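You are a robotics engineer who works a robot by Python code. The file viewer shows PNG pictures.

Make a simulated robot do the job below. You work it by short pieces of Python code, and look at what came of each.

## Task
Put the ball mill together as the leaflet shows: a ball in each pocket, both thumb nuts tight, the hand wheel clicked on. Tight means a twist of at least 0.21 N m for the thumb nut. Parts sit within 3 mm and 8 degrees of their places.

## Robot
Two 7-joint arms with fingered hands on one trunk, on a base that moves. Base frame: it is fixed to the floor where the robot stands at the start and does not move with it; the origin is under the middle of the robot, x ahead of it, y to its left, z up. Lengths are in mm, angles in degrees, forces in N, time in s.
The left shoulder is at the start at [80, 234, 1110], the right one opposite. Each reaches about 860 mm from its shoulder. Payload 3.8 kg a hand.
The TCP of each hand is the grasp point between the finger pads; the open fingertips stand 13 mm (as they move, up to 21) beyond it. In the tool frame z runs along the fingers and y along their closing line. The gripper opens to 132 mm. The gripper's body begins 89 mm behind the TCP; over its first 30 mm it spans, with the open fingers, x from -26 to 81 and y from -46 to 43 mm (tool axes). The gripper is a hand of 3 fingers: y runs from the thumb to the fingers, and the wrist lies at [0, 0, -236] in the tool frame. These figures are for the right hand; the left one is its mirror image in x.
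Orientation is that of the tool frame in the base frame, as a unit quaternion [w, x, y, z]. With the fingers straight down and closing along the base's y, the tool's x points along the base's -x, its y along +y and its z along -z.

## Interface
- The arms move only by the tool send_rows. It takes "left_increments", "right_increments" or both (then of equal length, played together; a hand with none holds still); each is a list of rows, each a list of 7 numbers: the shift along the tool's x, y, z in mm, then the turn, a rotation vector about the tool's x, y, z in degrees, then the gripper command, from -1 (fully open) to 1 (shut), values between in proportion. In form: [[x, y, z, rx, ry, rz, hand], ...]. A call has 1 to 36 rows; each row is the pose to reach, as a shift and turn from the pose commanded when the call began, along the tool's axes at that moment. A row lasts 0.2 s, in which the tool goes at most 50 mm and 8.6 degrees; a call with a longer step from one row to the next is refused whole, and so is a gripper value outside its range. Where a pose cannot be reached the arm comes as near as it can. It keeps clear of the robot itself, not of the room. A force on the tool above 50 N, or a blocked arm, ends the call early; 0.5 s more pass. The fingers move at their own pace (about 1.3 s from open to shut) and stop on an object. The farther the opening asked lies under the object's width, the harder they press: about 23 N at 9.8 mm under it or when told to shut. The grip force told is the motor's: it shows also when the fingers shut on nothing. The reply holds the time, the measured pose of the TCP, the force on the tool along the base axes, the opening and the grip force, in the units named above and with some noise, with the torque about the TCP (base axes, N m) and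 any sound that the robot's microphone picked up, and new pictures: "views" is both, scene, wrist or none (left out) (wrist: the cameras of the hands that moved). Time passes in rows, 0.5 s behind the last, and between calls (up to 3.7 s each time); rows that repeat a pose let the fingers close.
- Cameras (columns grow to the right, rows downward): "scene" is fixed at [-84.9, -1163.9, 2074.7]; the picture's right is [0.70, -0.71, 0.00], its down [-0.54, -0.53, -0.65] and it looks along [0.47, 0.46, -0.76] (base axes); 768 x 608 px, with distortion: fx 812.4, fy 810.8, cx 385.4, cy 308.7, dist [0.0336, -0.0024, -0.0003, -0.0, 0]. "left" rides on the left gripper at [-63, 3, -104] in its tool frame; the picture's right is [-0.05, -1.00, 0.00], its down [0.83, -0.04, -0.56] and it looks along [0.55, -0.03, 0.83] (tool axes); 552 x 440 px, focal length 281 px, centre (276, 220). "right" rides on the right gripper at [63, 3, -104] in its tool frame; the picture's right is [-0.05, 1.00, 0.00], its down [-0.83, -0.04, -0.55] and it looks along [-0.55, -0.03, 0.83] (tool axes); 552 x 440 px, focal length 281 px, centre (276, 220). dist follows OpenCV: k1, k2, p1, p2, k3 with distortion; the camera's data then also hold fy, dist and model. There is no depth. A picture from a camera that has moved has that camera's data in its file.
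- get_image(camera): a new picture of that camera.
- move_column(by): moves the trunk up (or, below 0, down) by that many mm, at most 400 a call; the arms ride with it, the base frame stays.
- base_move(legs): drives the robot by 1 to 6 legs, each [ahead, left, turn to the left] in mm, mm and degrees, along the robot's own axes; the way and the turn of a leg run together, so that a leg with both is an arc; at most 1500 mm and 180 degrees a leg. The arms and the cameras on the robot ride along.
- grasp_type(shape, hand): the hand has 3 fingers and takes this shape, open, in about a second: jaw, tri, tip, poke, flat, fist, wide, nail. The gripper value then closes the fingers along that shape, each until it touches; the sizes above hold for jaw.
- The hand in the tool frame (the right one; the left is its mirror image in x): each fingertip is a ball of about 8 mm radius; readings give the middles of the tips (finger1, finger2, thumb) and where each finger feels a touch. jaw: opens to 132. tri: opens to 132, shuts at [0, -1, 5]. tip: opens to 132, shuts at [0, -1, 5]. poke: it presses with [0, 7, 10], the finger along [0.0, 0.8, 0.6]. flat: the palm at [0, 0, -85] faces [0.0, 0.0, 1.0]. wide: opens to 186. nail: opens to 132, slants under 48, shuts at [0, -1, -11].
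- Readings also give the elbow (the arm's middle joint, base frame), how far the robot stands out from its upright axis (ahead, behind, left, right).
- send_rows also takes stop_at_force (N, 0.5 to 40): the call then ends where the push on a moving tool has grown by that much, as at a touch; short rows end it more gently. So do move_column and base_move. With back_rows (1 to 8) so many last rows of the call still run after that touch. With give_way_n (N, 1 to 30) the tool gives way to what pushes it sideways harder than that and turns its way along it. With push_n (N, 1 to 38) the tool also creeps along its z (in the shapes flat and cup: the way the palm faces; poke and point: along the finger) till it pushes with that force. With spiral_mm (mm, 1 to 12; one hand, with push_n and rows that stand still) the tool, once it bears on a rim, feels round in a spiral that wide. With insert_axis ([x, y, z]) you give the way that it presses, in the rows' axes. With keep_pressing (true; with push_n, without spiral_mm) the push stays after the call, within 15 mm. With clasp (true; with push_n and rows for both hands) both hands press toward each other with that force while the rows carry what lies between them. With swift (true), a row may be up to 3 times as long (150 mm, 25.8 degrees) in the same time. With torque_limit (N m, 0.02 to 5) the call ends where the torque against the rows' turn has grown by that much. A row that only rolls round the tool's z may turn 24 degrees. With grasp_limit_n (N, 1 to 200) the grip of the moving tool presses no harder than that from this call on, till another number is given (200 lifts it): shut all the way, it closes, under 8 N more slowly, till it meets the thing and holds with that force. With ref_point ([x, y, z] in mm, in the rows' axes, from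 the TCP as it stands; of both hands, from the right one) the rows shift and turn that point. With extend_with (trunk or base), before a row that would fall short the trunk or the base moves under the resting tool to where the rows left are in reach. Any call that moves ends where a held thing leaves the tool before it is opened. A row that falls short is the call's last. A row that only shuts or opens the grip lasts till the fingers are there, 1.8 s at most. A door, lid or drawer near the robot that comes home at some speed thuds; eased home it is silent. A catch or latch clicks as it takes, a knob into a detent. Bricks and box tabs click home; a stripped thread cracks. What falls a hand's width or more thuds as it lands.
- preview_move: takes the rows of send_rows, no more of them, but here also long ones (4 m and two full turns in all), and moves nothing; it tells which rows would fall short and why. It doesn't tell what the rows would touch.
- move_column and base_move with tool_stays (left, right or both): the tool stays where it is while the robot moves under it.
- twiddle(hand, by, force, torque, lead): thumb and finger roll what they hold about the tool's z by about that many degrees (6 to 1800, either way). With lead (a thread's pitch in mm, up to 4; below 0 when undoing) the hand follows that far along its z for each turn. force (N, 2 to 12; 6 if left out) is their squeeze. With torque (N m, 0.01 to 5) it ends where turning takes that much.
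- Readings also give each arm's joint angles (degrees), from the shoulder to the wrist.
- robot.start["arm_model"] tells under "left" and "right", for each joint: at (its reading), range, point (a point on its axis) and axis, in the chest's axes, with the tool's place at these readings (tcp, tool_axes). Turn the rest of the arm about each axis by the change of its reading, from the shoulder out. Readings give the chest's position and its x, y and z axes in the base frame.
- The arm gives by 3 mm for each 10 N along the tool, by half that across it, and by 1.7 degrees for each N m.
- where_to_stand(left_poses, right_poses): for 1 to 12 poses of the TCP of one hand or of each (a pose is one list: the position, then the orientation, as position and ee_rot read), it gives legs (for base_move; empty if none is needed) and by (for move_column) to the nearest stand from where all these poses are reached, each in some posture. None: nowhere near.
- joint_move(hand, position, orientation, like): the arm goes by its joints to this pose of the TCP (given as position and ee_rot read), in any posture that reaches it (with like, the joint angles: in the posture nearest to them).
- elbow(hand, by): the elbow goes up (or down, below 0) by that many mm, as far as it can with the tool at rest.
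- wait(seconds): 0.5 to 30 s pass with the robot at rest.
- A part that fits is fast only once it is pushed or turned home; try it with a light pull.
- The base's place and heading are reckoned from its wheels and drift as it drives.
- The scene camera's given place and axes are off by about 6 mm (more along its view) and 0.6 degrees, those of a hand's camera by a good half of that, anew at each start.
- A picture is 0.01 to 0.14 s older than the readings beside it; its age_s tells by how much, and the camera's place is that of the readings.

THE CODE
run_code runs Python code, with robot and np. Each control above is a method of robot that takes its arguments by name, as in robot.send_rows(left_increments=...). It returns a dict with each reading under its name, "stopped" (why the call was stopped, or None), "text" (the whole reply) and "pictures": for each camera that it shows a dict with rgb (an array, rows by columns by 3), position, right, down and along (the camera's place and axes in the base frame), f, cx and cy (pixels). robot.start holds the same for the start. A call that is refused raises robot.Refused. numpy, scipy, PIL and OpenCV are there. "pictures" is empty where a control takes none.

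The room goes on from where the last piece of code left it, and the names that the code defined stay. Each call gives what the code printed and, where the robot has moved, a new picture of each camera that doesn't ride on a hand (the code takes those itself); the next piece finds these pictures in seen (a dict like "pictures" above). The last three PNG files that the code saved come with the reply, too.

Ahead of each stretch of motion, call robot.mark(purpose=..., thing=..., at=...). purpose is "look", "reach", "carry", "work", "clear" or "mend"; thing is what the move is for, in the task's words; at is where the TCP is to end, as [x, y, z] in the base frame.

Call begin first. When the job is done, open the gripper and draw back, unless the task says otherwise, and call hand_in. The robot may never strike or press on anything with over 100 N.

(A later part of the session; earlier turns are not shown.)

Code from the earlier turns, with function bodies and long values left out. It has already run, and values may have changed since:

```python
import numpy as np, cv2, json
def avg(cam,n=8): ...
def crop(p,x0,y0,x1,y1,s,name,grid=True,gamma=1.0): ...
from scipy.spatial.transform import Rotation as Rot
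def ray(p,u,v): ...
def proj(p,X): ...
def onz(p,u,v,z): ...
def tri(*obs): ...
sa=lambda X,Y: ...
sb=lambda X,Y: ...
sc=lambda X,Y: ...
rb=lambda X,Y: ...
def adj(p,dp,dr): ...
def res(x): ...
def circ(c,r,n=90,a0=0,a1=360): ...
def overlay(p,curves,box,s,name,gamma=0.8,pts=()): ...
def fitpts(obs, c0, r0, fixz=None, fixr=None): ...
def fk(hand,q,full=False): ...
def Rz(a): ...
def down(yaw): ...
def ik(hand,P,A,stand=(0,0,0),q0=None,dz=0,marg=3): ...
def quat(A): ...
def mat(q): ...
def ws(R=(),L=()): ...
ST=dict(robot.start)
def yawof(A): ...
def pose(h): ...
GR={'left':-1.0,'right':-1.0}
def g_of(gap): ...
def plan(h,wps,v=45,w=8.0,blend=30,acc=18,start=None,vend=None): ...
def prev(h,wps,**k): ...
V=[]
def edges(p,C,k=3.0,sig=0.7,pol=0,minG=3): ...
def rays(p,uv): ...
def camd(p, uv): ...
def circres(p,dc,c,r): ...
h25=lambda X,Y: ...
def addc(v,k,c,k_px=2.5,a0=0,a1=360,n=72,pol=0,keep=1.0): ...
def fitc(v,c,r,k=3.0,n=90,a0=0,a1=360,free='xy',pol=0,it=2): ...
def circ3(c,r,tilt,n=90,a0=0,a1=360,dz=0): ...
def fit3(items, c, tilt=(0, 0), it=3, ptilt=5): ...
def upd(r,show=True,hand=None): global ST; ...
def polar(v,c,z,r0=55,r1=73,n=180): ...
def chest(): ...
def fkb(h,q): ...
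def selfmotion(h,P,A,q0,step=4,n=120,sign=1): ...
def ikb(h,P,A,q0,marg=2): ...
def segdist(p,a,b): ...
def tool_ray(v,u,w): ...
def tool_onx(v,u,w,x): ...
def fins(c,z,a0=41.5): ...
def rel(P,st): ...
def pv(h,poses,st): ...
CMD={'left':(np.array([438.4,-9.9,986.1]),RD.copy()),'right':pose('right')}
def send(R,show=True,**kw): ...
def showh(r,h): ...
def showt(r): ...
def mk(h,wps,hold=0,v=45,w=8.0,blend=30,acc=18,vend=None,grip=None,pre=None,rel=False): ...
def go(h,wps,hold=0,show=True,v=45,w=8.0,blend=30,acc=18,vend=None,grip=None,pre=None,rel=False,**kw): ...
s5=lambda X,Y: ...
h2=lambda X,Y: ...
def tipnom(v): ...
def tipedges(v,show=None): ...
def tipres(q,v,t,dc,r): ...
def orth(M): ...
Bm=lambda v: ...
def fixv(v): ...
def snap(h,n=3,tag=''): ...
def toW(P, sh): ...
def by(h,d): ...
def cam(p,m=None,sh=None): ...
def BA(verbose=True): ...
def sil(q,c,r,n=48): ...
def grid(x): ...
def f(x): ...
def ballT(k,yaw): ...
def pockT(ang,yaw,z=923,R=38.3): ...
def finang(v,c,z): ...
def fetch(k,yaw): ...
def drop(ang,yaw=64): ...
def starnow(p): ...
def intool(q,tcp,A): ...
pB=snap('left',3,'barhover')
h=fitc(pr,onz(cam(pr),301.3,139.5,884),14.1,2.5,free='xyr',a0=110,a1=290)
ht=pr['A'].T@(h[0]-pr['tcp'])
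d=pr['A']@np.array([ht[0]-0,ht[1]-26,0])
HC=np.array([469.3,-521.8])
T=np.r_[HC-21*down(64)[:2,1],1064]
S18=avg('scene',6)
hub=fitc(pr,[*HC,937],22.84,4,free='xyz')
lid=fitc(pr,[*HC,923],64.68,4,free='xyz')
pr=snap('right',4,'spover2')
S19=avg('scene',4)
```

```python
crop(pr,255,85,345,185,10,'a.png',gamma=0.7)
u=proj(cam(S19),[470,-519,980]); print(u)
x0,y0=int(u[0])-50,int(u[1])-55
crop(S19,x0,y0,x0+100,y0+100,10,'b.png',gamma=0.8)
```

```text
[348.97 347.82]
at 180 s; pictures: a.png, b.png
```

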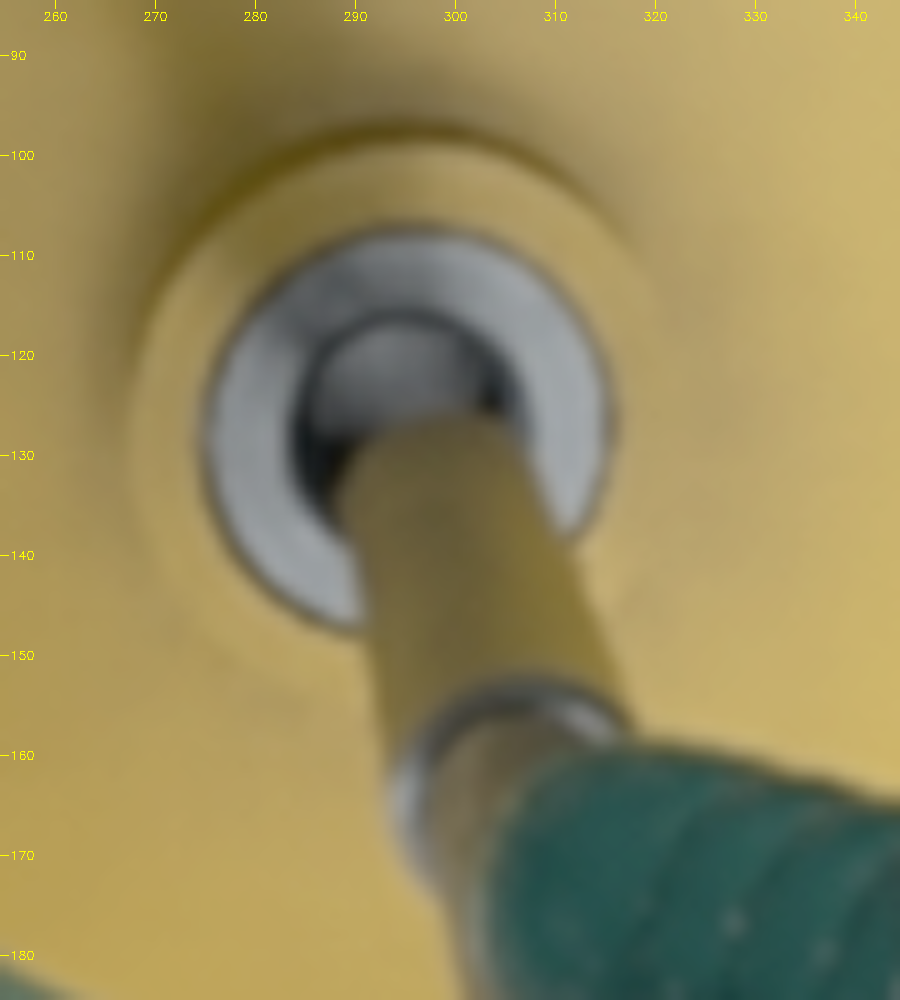

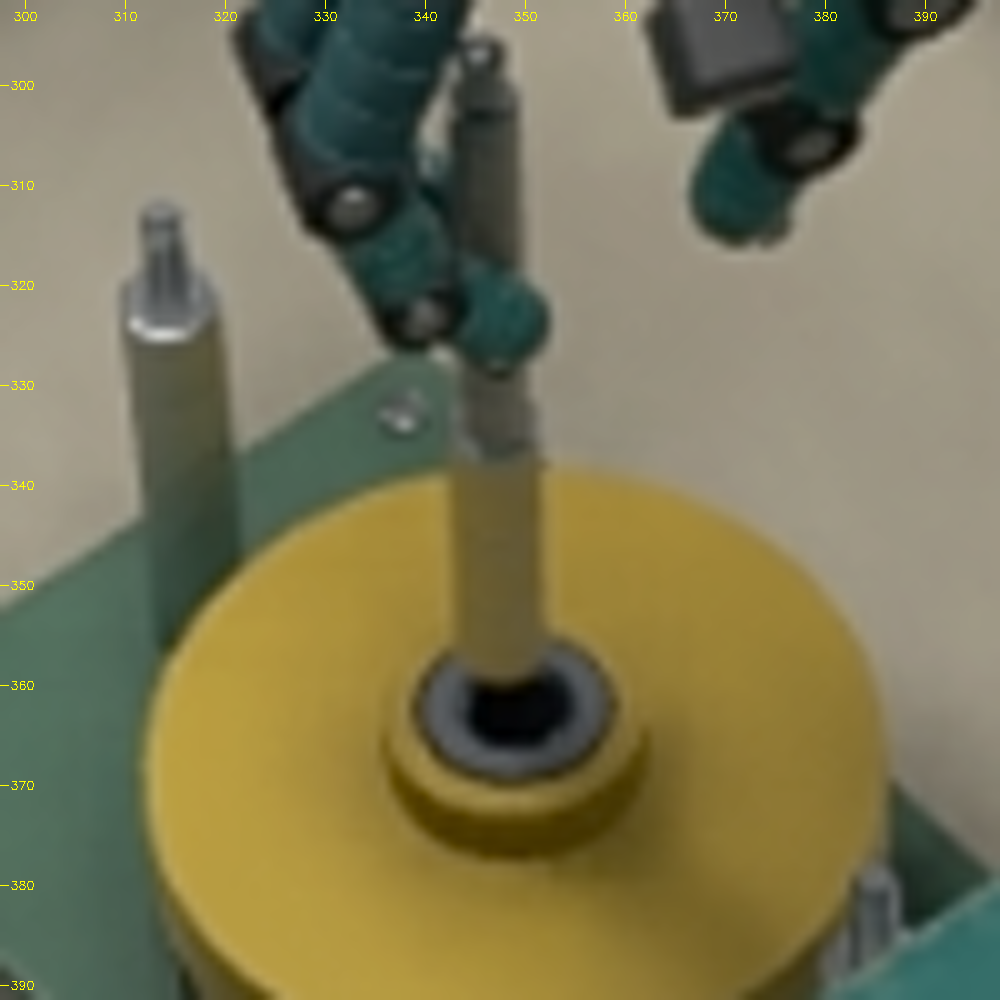

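```python
a=cam(pr); s=cam(S19)
hole,e=tri((a,295.4,127.3),(s,349.2,362.4)); print('hole',hole,e)
foot,e=tri((a,298.6,136.0),(s,347.3,356.8)); print('foot',foot,e)
step,e=tri((a,306.0,165.0),(s,346.8,333.8)); print('step',step,e)
top,e=tri((a,341.0,285.0),(s,345.5,297)); print('top',top,e)
print(foot-hole, top-foot, np.degrees((top-foot)[:2]/(top-foot)[2]))
for z in (946,948,950,952): print(z,onz(a,298.6,136,z),onz(s,347.3,356.8,z))
print(onz(a,295.4,127.3,938),onz(s,349.2,362.4,938))
print(ST['right_fingertips'],ST['right_touch'])
```

```text
hole [ 468.82 -522.17  941.67] [2.25 2.25]
foot [ 468.91 -518.05  953.56] [2.41 2.41]
step [ 468.71 -520.46 1018.4 ] [2.72 2.72]
top [ 469.91 -517.37 1108.87] [0.58 0.58]
[ 0.09  4.12 11.89] [  1.01   0.68 155.3 ] [0.37 0.25]
946 [ 470.57 -517.84  946.  ] [ 471.74 -511.36  946.  ]
948 [ 470.44 -518.47  948.  ] [ 470.75 -512.52  948.  ]
950 [ 470.31 -519.11  950.  ] [ 469.75 -513.67  950.  ]
952 [ 470.18 -519.74  952.  ] [ 468.76 -514.82  952.  ]
[ 470.22 -523.1   938.  ] [ 469.63 -517.99  938.  ]
[[12.1, 21.0, 6.0], [-12.0, 20.5, 5.2], [0.0, -22.8, 3.6]] [[6.2, 20.9, 4.4], [-6.2, 22.4, 4.9], None]
at 180 s; pictures: none, as the robot has not moved
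```

```python
d=onz(a,295.4,127.3,938)-onz(s,349.2,362.4,938)
s2=dict(s); s2['position']=np.array(s['position'])+d
for nm,p,q in (('hole',(295.4,127.3),(349.2,362.4)),('foot',(298.6,136.0),(347.3,356.8)),('step',(306,165),(346.8,333.8)),('top',(341,285),(345.5,297)),('shoulder',(333.5,260.5),(345.8,301))):
    X,e=tri((a,*p),(s2,*q)); print(nm,X,e, 'tool',pr['A'].T@(X-pr['tcp']))
crop(pr,290,225,370,305,10,'a.png',gamma=0.7)
overlay(a,[circ((470.3,-519,950),8),circ((470.2,-523.1,938),10.4),circ((470.2,-523.1,938),17),circ((470,-520,1006),8),circ((470,-520,1006),6)],(255,85,345,185),10,'b.png')
```

```text
hole [ 470.22 -523.1   938.  ] [0. 0.] tool [ -1.11  18.49 128.66]
foot [ 470.22 -519.09  950.34] [0.13 0.13] tool [ -4.75  20.29 116.34]
step [ 469.59 -522.25 1017.08] [0.39 0.39] tool [-1.83 19.77 49.59]
top [ 467.77 -525.81 1115.33] [0.48 0.48] tool [  1.86  20.28 -48.67]
shoulder [ 468.32 -525.27 1104.29] [0.1 0.1] tool [  1.17  19.98 -37.63]
at 180 s; pictures: a.png, b.png
```

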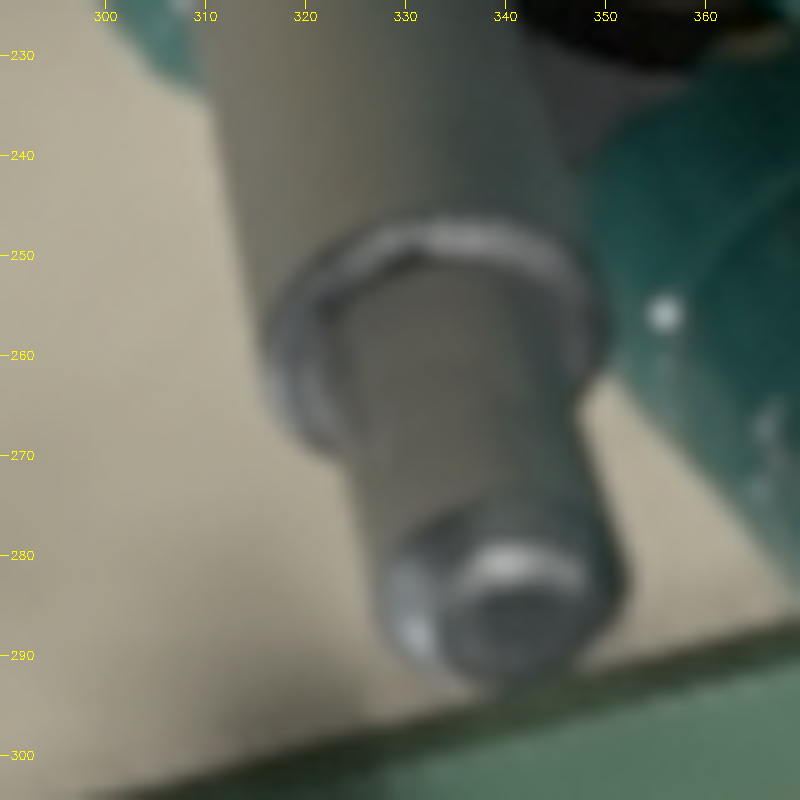

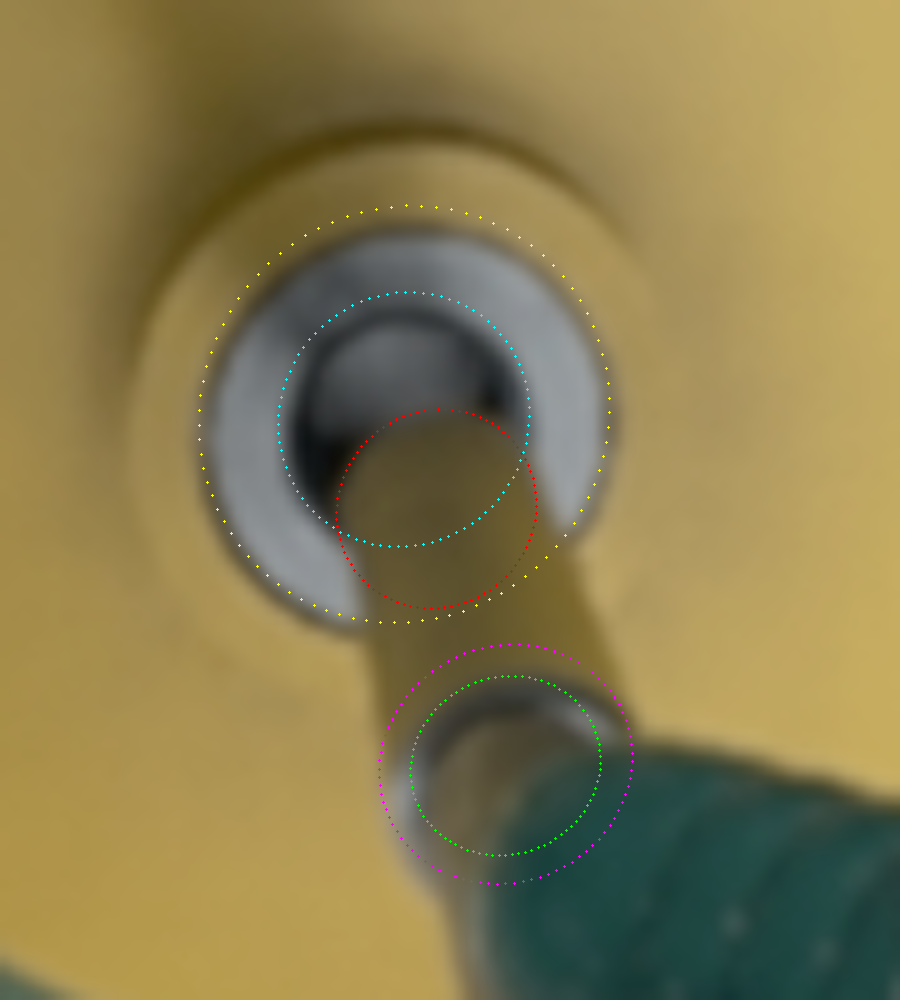

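```python
foot=np.array([470.22,-519.2,950.3]); top=np.array([467.9,-525.5,1115.3]); hole=np.array([470.25,-523.0,938.0])
u=(top-foot)/np.linalg.norm(top-foot); ax=np.cross(u,[0,0,1]); Rc=Rot.from_rotvec(ax*0.9).as_matrix()
P0,A0=CMD['right']; off=foot-pr['tcp']
def spP(z): return P0+(np.r_[hole[:2],z]-foot)+(off-Rc@off)
A1=Rc@A0
print(spP(943),np.degrees(np.linalg.norm(ax)))
robot.mark(purpose='carry',thing='spindle',at=[float(x) for x in spP(916)])
r=go('right',[(spP(944),A1,GR['right']),(spP(930),A1,GR['right'])],v=4,w=1.0,blend=3,acc=2,stop_at_force=4,hold=1)
pr=snap('right',3,'spin'); crop(pr,255,85,345,185,8,'a.png',gamma=0.7)
```

```text
[ 489.68 -530.81 1056.88] 2.329350428245242
right t 181.8 P [489.3, -531.6, 1045.1] e [-0.4 -0.8  1.2] yaw 64.4 tilt [-0.67 -1.51] F [-0.1, 0.3, -1.8]  T [-0.01, -0.04, 0.04] gap 27.5 grip 0.0 
   tips [[12.2, 20.9, 5.1], [-12.7, 22.3, 6.1], [0.0, -22.8, 3.6]] touch [[6.5, 20.3, 4.4], [-5.2, 22.7, 4.6], None] q [132.  52. -70. 116. -62.  95. 118.]
at 182 s; pictures: scene, a.png
```

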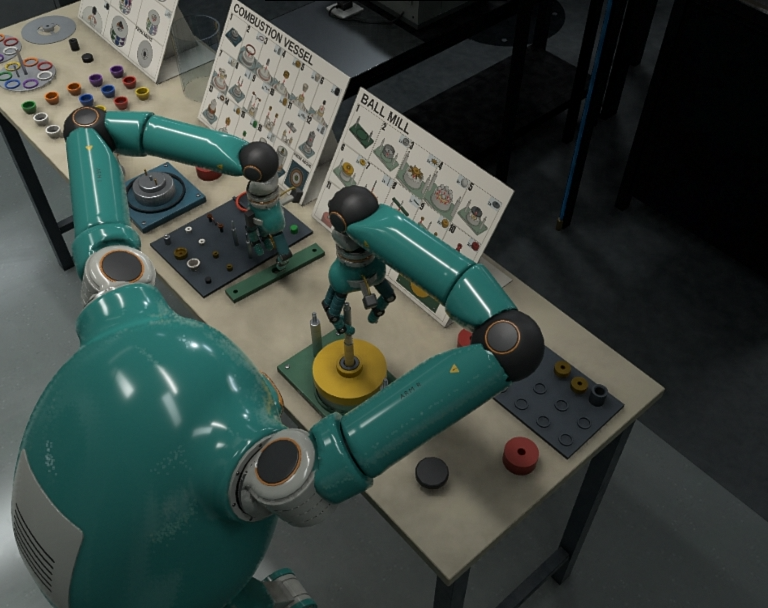

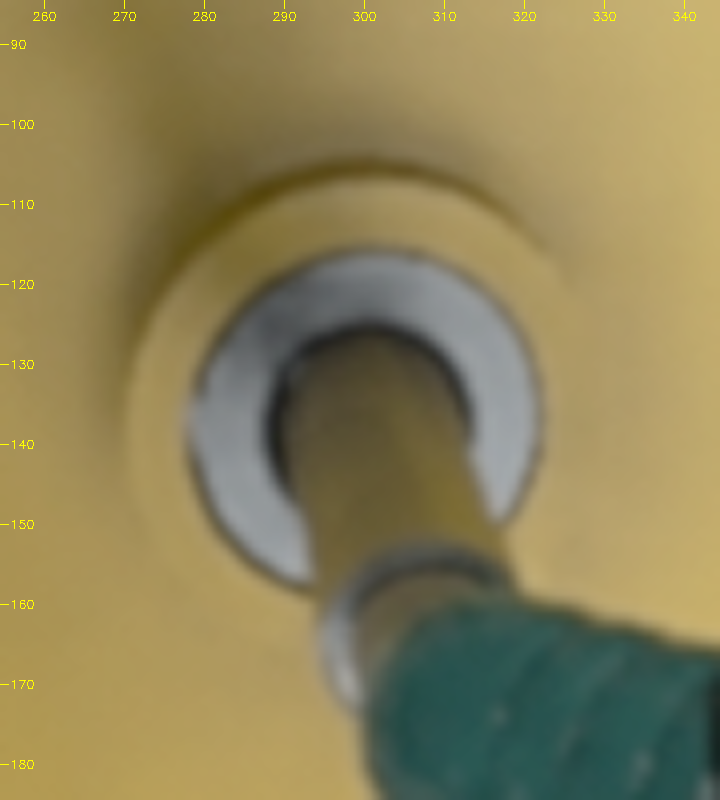

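```python
r=go('right',[(spP(900),A1,GR['right'])],v=4,w=1.0,blend=3,acc=2,stop_at_force=5)
pr=snap('right',3,'spin2'); crop(pr,0,0,552,440,2,'a.png',gamma=0.8); print(pr['tcp'])
S20=avg('scene',3); crop(S20,299,292,399,392,8,'b.png',gamma=0.8)
```

```text
right t 184.0 P [488.7, -532.6, 1020.8] e [0. 0. 0.] yaw 64.6 tilt [-0.67 -1.51] F [0.3, -0.2, 0.6]  T [0.02, -0.03, 0.0] gap 26.8 grip 0.1 
   tips [[12.1, 22.7, 6.1], [-11.8, 21.1, 5.2], [0.0, -22.8, 3.6]] touch [[5.4, 21.5, 5.4], [-6.5, 21.5, 4.7], None] q [130.  51. -71. 118. -64.  93. 118.]
   TEXT: ["stopped in row 8 (right hand): the force on the tool changed by as much as was asked; the commanded pose now lies on the row's line, as far along as the tool got"]
[ 488.3  -532.99 1022.03]
at 184 s; pictures: scene, a.png, b.png
```

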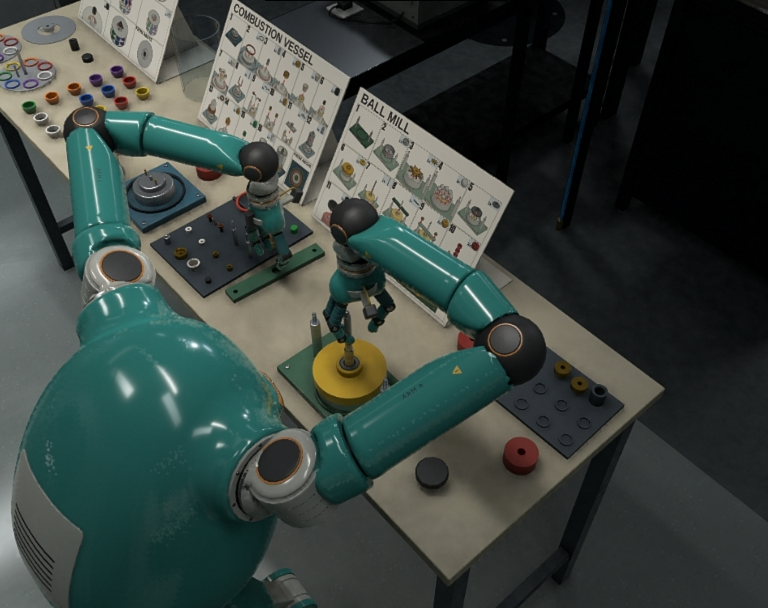

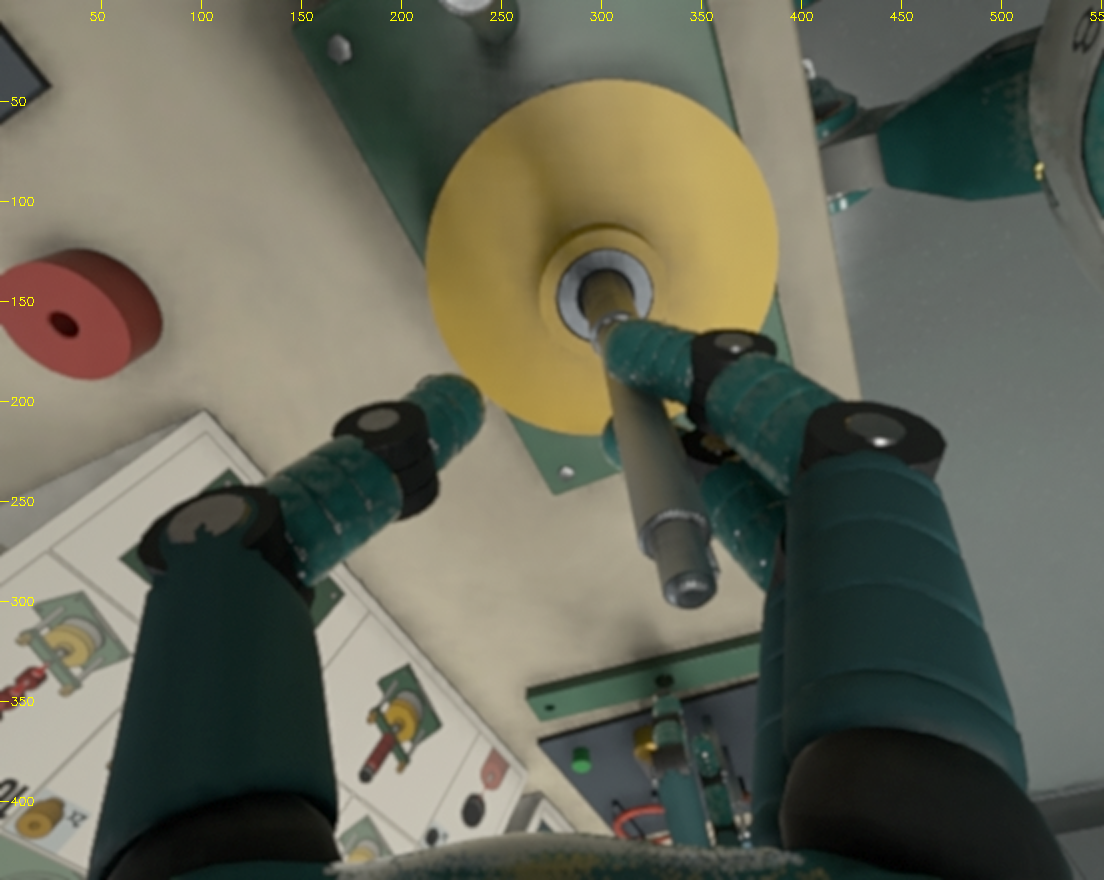

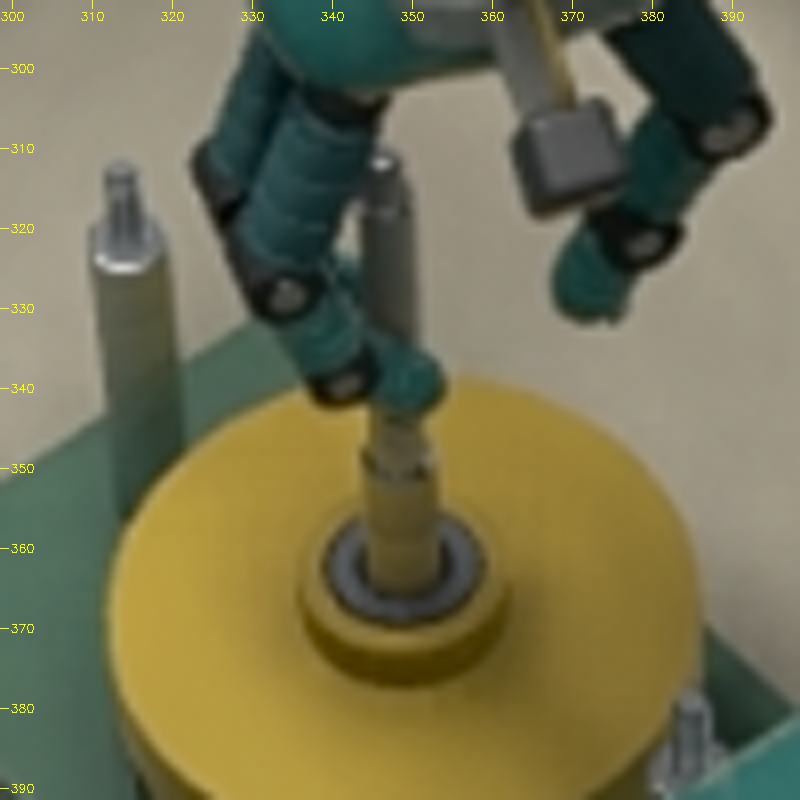

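```python
P0,A0=CMD['right']; yv=A0[:,1].copy(); yv[2]=0
P1=P0+yv*15+[0,0,-19]
robot.mark(purpose='clear',thing='spindle',at=[float(x) for x in P1])
r=go('right',[(P0+yv*0.5+[0,0,-2],A0,GR['right']),(P1,A0,GR['right'])],v=5,w=1.0,blend=2,acc=2.5)
pr=snap('right',3,'sprel'); crop(pr,0,0,552,440,2,'a.png',gamma=0.8); print(pr['tcp'])
S20=avg('scene',3); crop(S20,299,292,399,412,8,'b.png',gamma=0.8)
```

```text
right t 185.4 P [474.4, -525.7, 1003.0] e [-0.8  0.5  1.2] yaw 64.4 tilt [-0.65 -1.76] F [-0.2, -0.1, -0.5]  T [0.03, -0.02, -0.03] gap 27.3 grip 0.1 
   tips [[12.1, 22.7, 6.1], [-11.8, 21.1, 5.2], [0.0, -22.8, 3.6]] touch None q [129.  50. -72. 121. -66.  91. 122.]
[ 474.07 -525.68 1003.95]
at 185 s; pictures: scene, a.png, b.png
```

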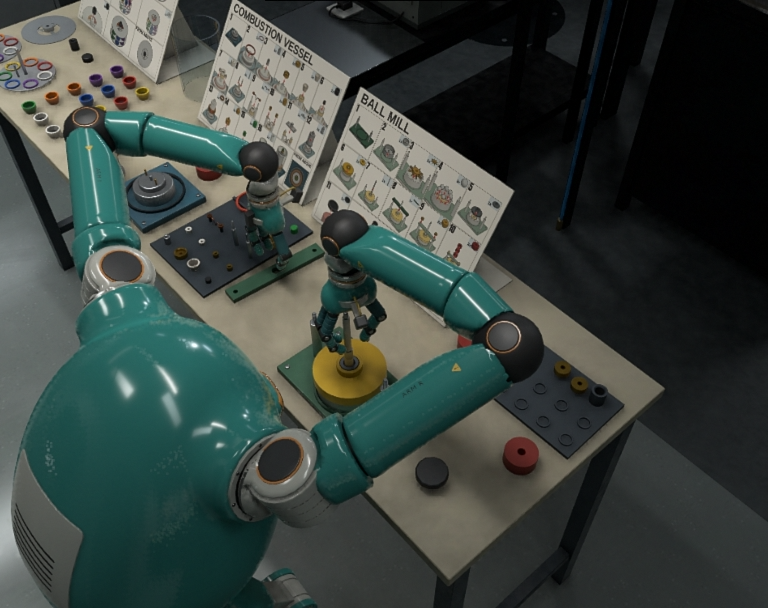

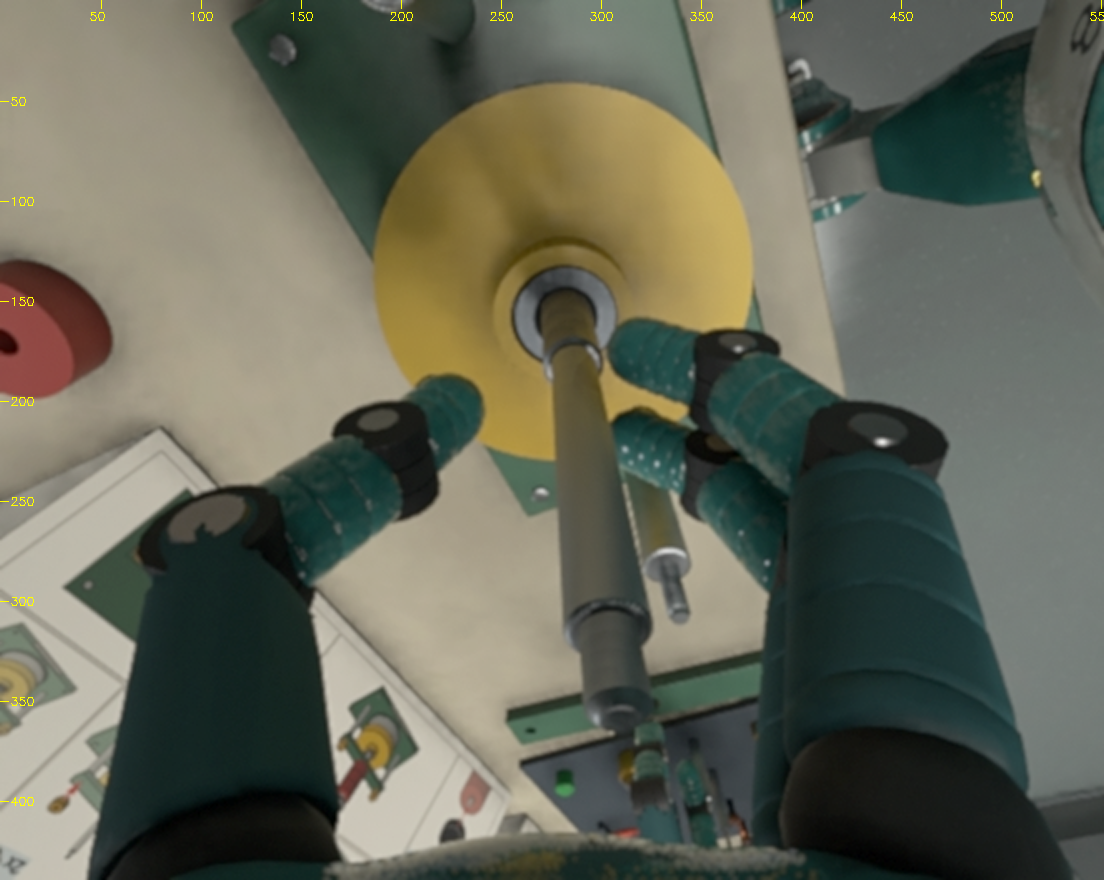

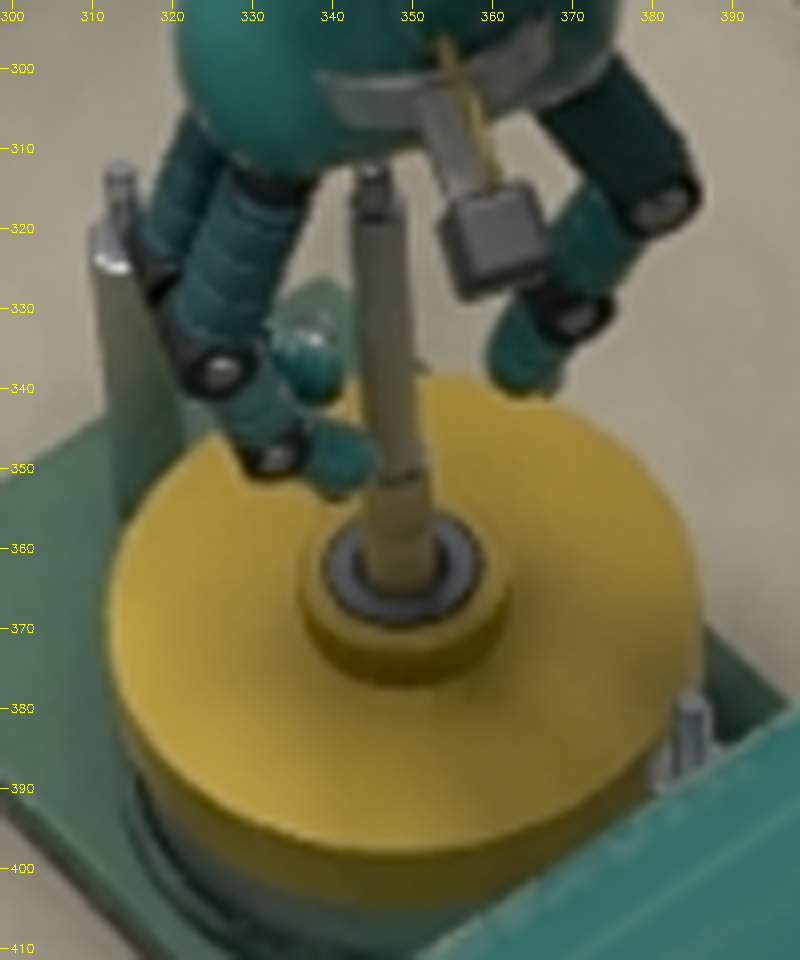

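```python
a=cam(pr); s=cam(S20)
c,rr,n=fitc(pr,(470.2,-523,938),16.3,free='xyr'); print('hub',c,rr,n)
c2,rr,n=fitc(pr,(470.2,-522,923),64.7,free='xyz',a0=120,a1=380); print('lid',c2,rr,n)
crop(pr,265,255,355,375,8,'a.png',gamma=0.7)
crop(pB,0,0,552,440,2,'b.png',gamma=0.8)
crop(S20,535,345,625,415,10,'c.png',gamma=0.8)
```

```text
hub [ 469.27 -522.82  938.  ] 16.3 42
lid [ 469.76 -521.81  923.62] 64.7 76
at 185 s; pictures: a.png, b.png, c.png
```

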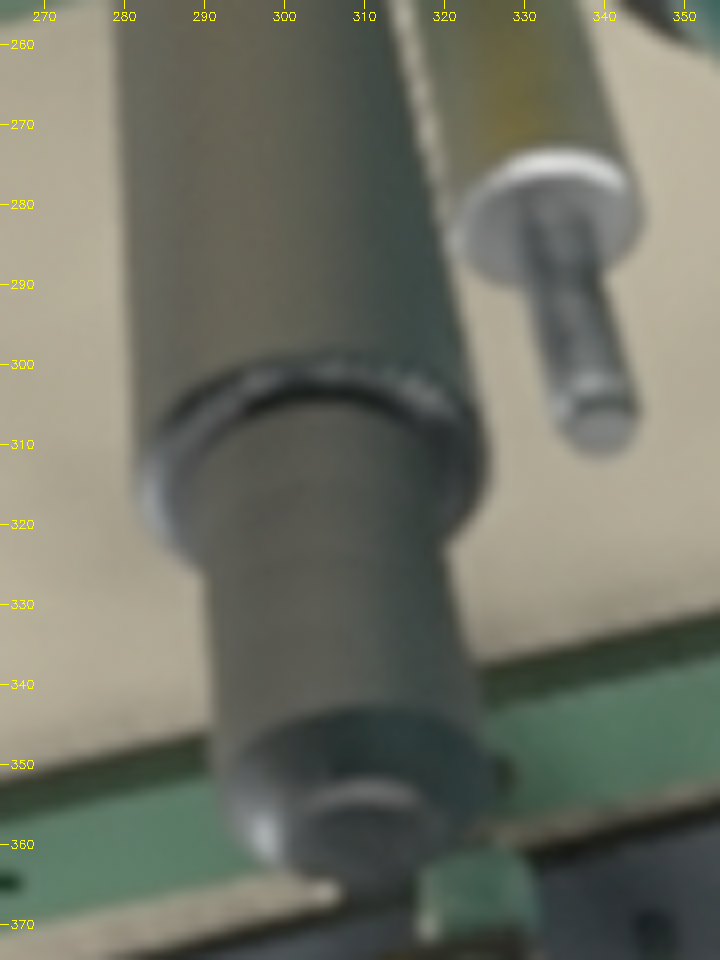

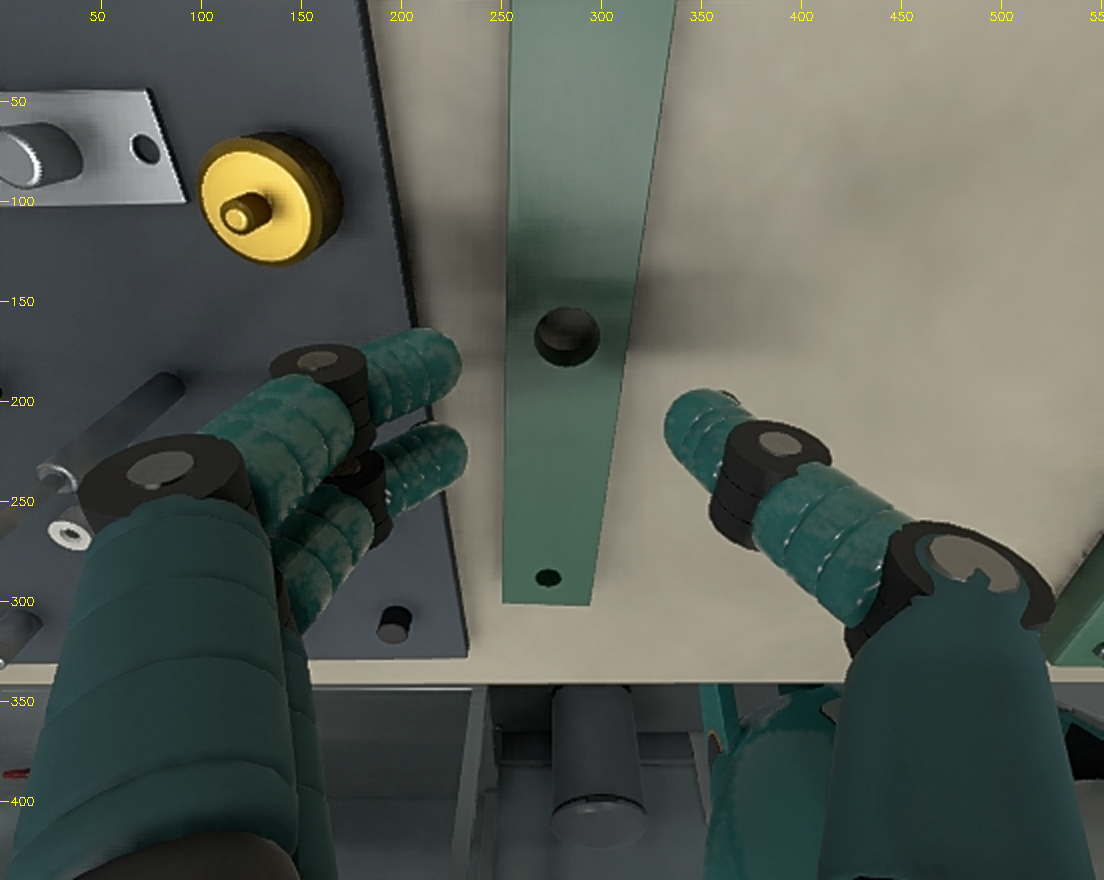

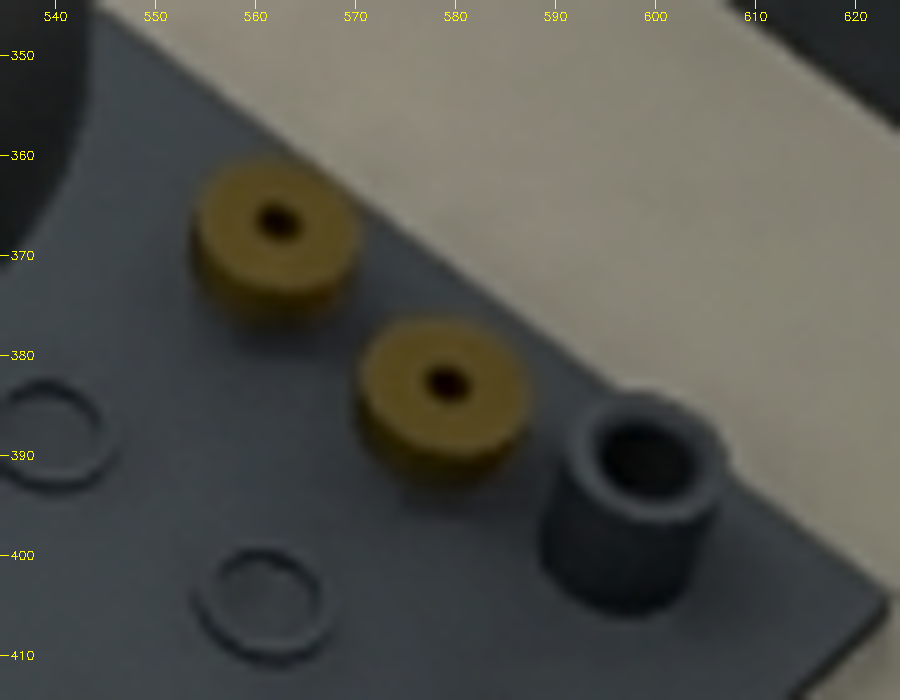

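```python
b=cam(pB)
for z in (860,861,862):
    c=onz(b,283.6,168.3,z); e=onz(b,274.2,289,z)
    L1,L2=onz(b,255.3,5,z),onz(b,251.2,298,z); R1,R2=onz(b,337.3,5,z),onz(b,295.3,300,z)
    print(z,c,e,np.linalg.norm(c-e),np.degrees(np.arctan2(*(c-e)[[1,0]])),np.degrees(np.arctan2(*(L1-L2)[[1,0]])),np.degrees(np.arctan2(*(R1-R2)[[1,0]])),'w',np.linalg.norm(L2-R2))
print(fitc(pB,onz(b,283.6,168.3,861),9,free='xyr'),fitc(pB,onz(b,274.2,289,861),4.5,free='xyr'))
print('tcp',pB['tcp'],CMD['left'][0],yawof(pB['A']))
sl=[v for v in V if v.get('tag')=='splift'][-1]; q=cam(sl)
print(sl['tcp'])
print(tri((q,345,130.5),(s,579.2,382.9))); print(tri((q,384.5,152.5),(s,562.3,366.7)))
crop(sl,290,80,430,200,7,'a.png',gamma=0.7)
d=onz(a,281.5,159,938)-onz(s,349.0,362.4,938); print(d)
s2=dict(s); s2['position']=np.array(s['position'])+d
print('shoulder',tri((a,304,314.5),(s2,345.5,316)),'top',tri((a,310,359),(s2,345,311.5)))
print('studL',tri((a,339.3,308),(s2,313.7,313.3)),'shL',tri((a,333,283),(s2,314.2,321.8)))
```

```text
860 [ 564.88 -202.42  860.  ] [ 469.7  -189.34  860.  ] 96.07022336989782 -7.824803385456321 -7.873547505028059 -7.823692080621555 w 33.74999361509866
861 [ 565.31 -202.42  861.  ] [ 470.79 -189.44  861.  ] 95.40660737092969 -7.824803385456336 -7.873547505028045 -7.823692080621545 w 33.516861694068176
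862 [ 565.74 -202.43  862.  ] [ 471.88 -189.53  862.  ] 94.74299137196157 -7.824803385456333 -7.873547505028055 -7.823692080621553 w 33.28372977303769
(array([ 564.96, -202.39,  861.  ]), 8.97, 89) (array([ 470.68, -189.41,  861.  ]), 4.68, 90)
tcp [ 562.34 -200.56  905.66] [ 563.65 -199.89  905.  ] -7.592888529083897
[ 768.19 -877.87 1013.57]
(array([ 755.62, -813.94,  880.89]), array([3.18, 3.18]))
(array([ 765.92, -769.13,  875.8 ]), array([3.35, 3.35]))
[ 0.6  -4.43  0.  ]
shoulder (array([ 467.75, -521.57, 1063.45]), array([1.2, 1.2])) top (array([ 467.4 , -521.43, 1075.61]), array([0.82, 0.82]))
studL (array([ 477.85, -426.14,  984.09]), array([0.06, 0.06])) shL (array([ 478.23, -424.53,  958.96]), array([0.06, 0.06]))
at 185 s; pictures: a.png
```

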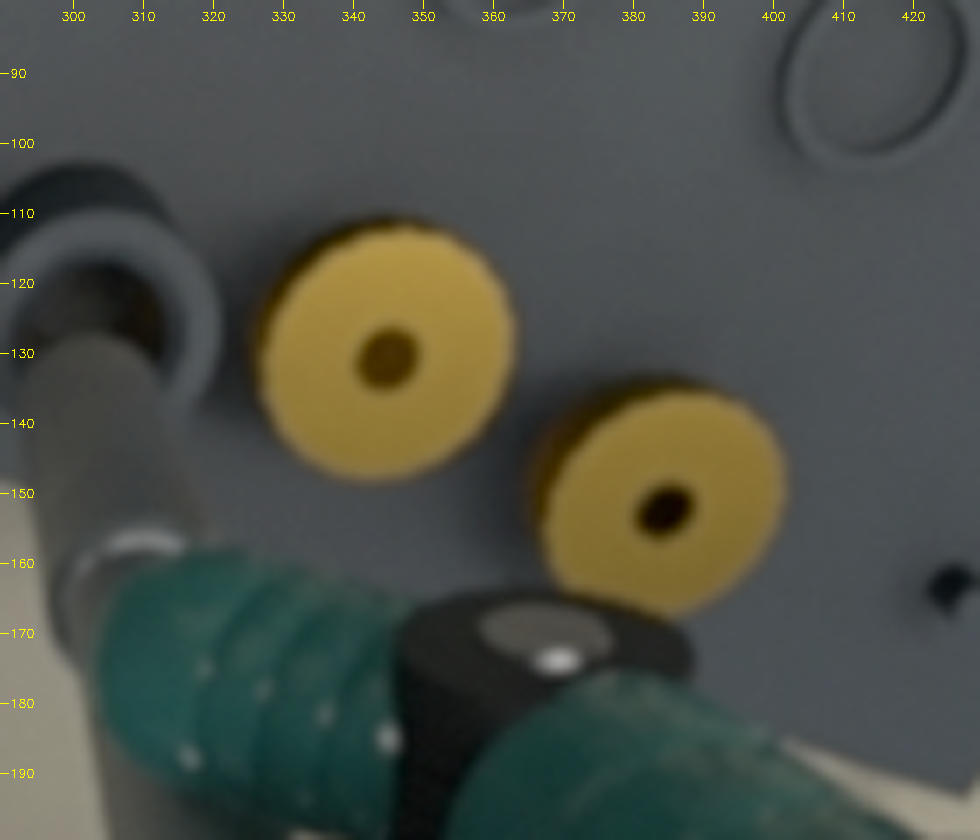

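```python
Ab=down(-7.8); cb=np.array([565.2,-202.4,861])
for uv in ((190,50),(200,120),(206,160),(218,230),(233,325)):
    X=onz(b,*uv,853.5); print(uv,(Ab.T@(X-cb)).round(1))
X=onz(b,135,103,862); print('brass',Ab.T@(X-cb))
print(ST['left_fingertips'],ST['left_joint angles'],ST['right_joint angles'])
# nuts
for z in (870,873,876,879):
    print(z,fitc(sl,onz(q,345,130.5,z),16,free='xyr',a0=-20,a1=200),fitc(sl,onz(q,384.5,152.5,z),16,free='xyr',a0=-120,a1=100), onz(s,579.2,382.9,z),onz(s,562.3,366.7,z))
crop(S20,330,110,520,330,5,'a.png')
print([ (v.get('tag'),v['hand']) for v in V if 'hand' in v])
```

```text
(190, 50) [-52.7  46.9   7.5]
(200, 120) [-21.4  45.3   7.5]
(206, 160) [ 0.6 43.9  7.5]
(218, 230) [49.4 39.9  7.5]
(233, 325) [150.2  32.8   7.5]
brass [-29.84  73.47  -1.  ]
[[-12.0, 30.1, 5.7], [12.5, 29.6, 6.4], [-0.2, -31.1, 3.8]] [99.9, 95.1, -71.8, 126.2, -79.8, 83.0, -39.0] [129.2, 50.0, -72.2, 121.1, -65.8, 90.8, 122.1]
870 (array([ 758.06, -812.83,  870.  ]), 15.51, 90) (array([ 766.06, -769.16,  870.  ]), 15.62, 70) [ 764.29 -807.44  870.  ] [ 772.25 -763.93  870.  ]
873 (array([ 757.43, -813.83,  873.  ]), 15.33, 90) (array([ 765.35, -770.68,  873.  ]), 15.44, 70) [ 762.16 -808.32  873.  ] [ 770.1  -764.92  873.  ]
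876 (array([ 756.8 , -814.83,  876.  ]), 15.14, 90) (array([ 764.62, -772.2 ,  876.  ]), 15.25, 70) [ 760.04 -809.2   876.  ] [ 767.96 -765.91  876.  ]
879 (array([ 756.18, -815.83,  879.  ]), 14.96, 90) (array([ 763.9 , -773.72,  879.  ]), 15.07, 69) [ 757.91 -810.08  879.  ] [ 765.81 -766.9   879.  ]
[('start', 'right'), ('start', 'left'), ('way1', 'right'), ('hoverbowl', 'right'), ('hover2', 'right'), ('hover3', 'right'), ('hover4', 'right'), ('bowlgrip', 'right'), ('bowlhover', 'right'), ('bowltouch', 'right'), ('bowltouch2', 'right'), ('starhover1', 'right'), ('high', 'right'), ('starhover2', 'right'), ('stargrip', 'right'), ('starover', 'right'), ('stardown', 'right'), ('starlift', 'right'), ('starover', 'right'), ('starin', 'right'), ('lidway', 'left'), ('afterstar', 'right'), ('lidhover', 'left'), ('lidgrip', 'left'), ('lidlift', 'left'), ('B1', 'right'), ('B1l', 'left'), ('b1hover', 'right'), ('b1grip', 'right'), ('b1over', 'right'), ('b1rel', 'right'), ('b5rel', 'right'), ('b2rel', 'right'), ('b6rel', 'right'), ('b3rel', 'right'), ('b7rel', 'right'), ('b4rel', 'right'), ('b8rel', 'right'), ('dischover', 'right'), ('discgrip', 'right'), ('discover', 'right'), ('discdown', 'right'), ('sphover', 'right'), ('lidwait', 'left'), ('lidover', 'left'), ('liddown', 'left'), ('spin', 'right'), ('barhover', 'left'), ('spgrip', 'right'), ('spgrip2', 'right'), ('spfree', 'right'), ('splift', 'right'), ('spover', 'right'), ('spover2', 'right'), ('spin', 'right'), ('spin2', 'right'), ('sprel', 'right')]
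at 185 s; pictures: a.png
```

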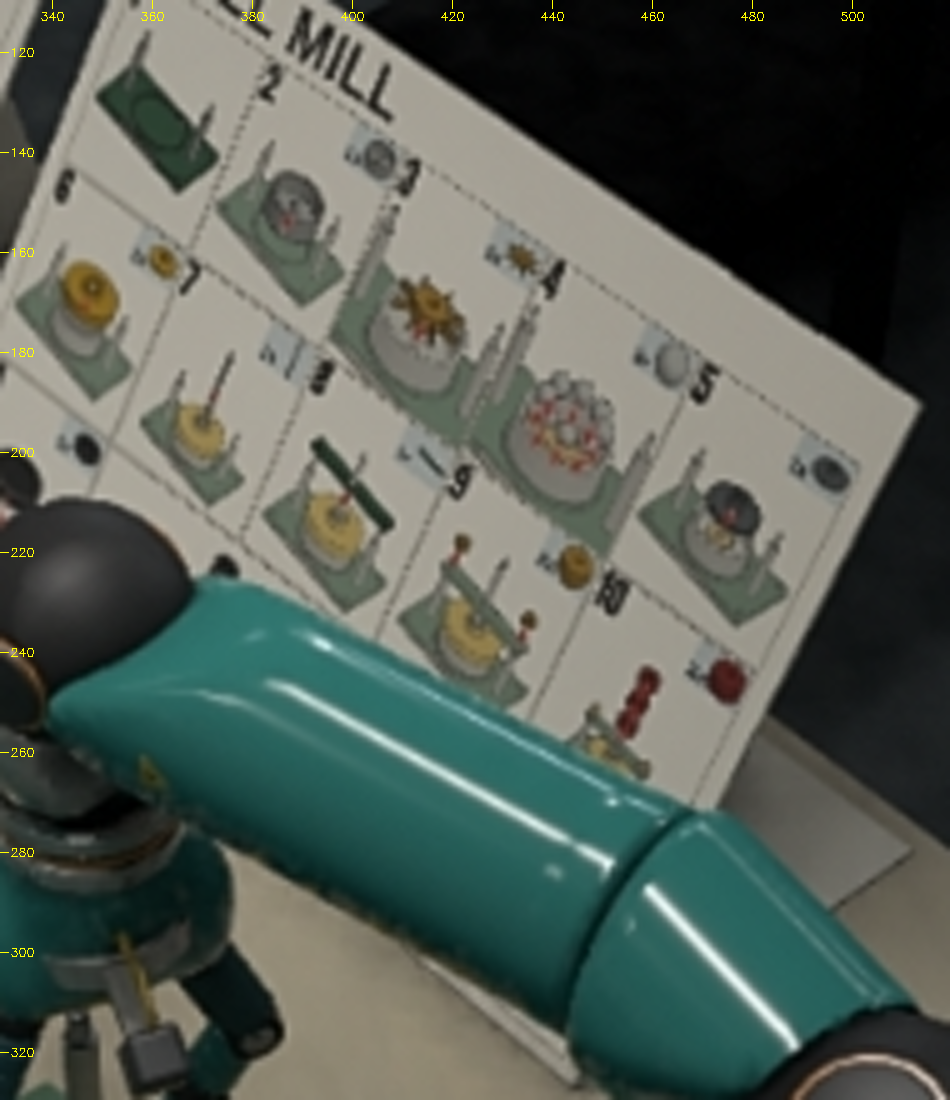

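```python
P0,A0=CMD['right']; yv=A0[:,1].copy(); yv[2]=0; xv=A0[:,0].copy(); xv[2]=0
N1=np.array([765.3,-770.7,873.]); N2=np.array([757.4,-813.8,873.])
for yw in (45,55,62):
    wr=[(P0+yv*5+[0,0,14],A0,g_of(42)),(P0+yv*5+xv*35+[0,0,45],64,g_of(42)),((600,-680,1030),60,g_of(42)),((N1[0]-5,N1[1]+5,960),yw,g_of(42)),((N1[0],N1[1],912),yw,g_of(42))]
    prev('right',wr)
    prev('right',[((N2[0],N2[1],960),yw,0),((N2[0],N2[1],870),yw,0)])
```

```text
14 rows: every row is in reach
right fingertips at the last pose, as now bent (base frame): [[742.0, -764.0, 905.0], [760.0, -747.0, 906.0], [782.0, -787.0, 907.0]]
14 rows: every row is in reach
right fingertips at the last pose, as now bent (base frame): [[734.0, -807.0, 863.0], [752.0, -790.0, 864.0], [774.0, -830.0, 865.0]]
14 rows: every row is in reach
right fingertips at the last pose, as now bent (base frame): [[741.0, -768.0, 905.0], [756.0, -749.0, 906.0], [785.0, -784.0, 907.0]]
14 rows: every row is in reach
right fingertips at the last pose, as now bent (base frame): [[733.0, -811.0, 863.0], [748.0, -792.0, 864.0], [777.0, -827.0, 865.0]]
14 rows: every row is in reach
right fingertips at the last pose, as now bent (base frame): [[741.0, -771.0, 905.0], [753.0, -750.0, 906.0], [786.0, -782.0, 907.0]]
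14 rows: every row is in reach
right fingertips at the last pose, as now bent (base frame): [[733.0, -814.0, 863.0], [745.0, -793.0, 864.0], [778.0, -825.0, 865.0]]
at 185 s; pictures: scene
```

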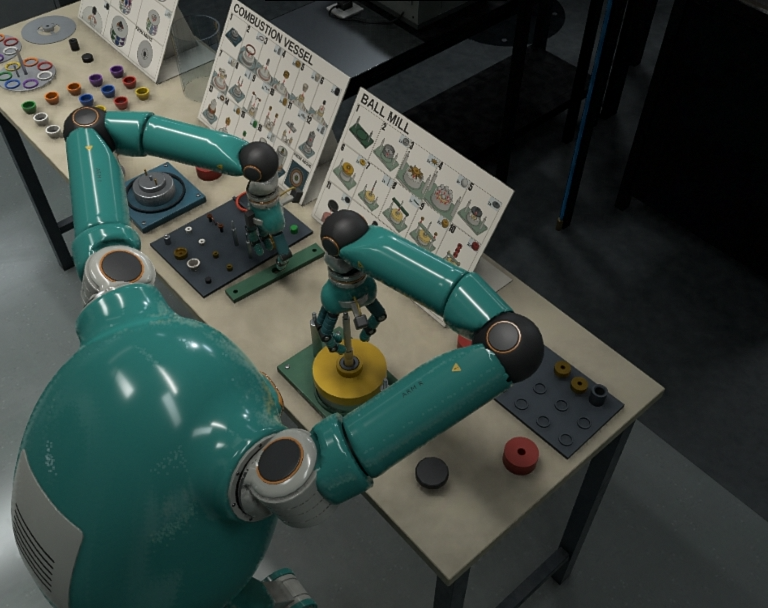

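```python
wr=[(P0+yv*5+[0,0,14],A0,g_of(42)),(P0+yv*5+xv*45+[0,0,45],64,g_of(42)),((600,-680,1030),60,g_of(42)),((N1[0]-5,N1[1]+5,960),58,g_of(42)),((N1[0],N1[1],912),58,g_of(42))]
BG=np.array([566.5,-201.7,864.3])
robot.mark(purpose='reach',thing='bridge bar (left hand), thumb nut (right hand)',at=[566.5,-201.7,864.3])
rr=mk('right',wr,acc=12); rl=mk('left',[((BG[0],BG[1],895),-7.7,GR['left']),((BG[0],BG[1],870),-7.7,GR['left'])],v=10,acc=4,blend=8)
rl=[[0,0,0,0,0,0,GR['left']]]*(len(rr)-len(rl))+rl
r=send({'right':rr,'left':rl})
pl=snap('left',3,'barlow'); pr=snap('right',3,'nut1hover')
crop(pl,0,0,552,440,2,'a.png'); crop(pr,0,0,552,440,2,'b.png'); print(pl['tcp'],pr['tcp'])
```

```text
right t 189.1 P [764.3, -771.8, 913.9] e [-1.  -1.1  1.9] yaw 57.7 tilt [-0.15 -0.21] F [-0.3, 0.6, -0.1]  T [0.0, -0.01, 0.0] gap 41.3 grip 0.0 
   tips [[12.3, 29.3, 6.3], [-12.0, 28.9, 5.1], [-0.3, -30.1, 4.7]] touch None q [110.  55. -76.  60. -84.  92.  58.]
left t 189.1 P [565.9, -201.9, 870.6] e [-0.6 -0.2  0.6] yaw -7.7 tilt [-0.12 -0.11] F [0.1, 0.2, 0.4]  T [-0.03, 0.0, -0.02] gap 43.6 grip 0.0 
   tips [[-12.0, 30.1, 5.7], [12.5, 29.6, 6.4], [-0.2, -31.1, 3.8]] touch None q [ 96.  93. -73. 126. -84.  79. -38.]
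[ 565.32 -200.32  870.61] [ 765.05 -770.6   913.09]
at 189 s; pictures: scene, a.png, b.png
```

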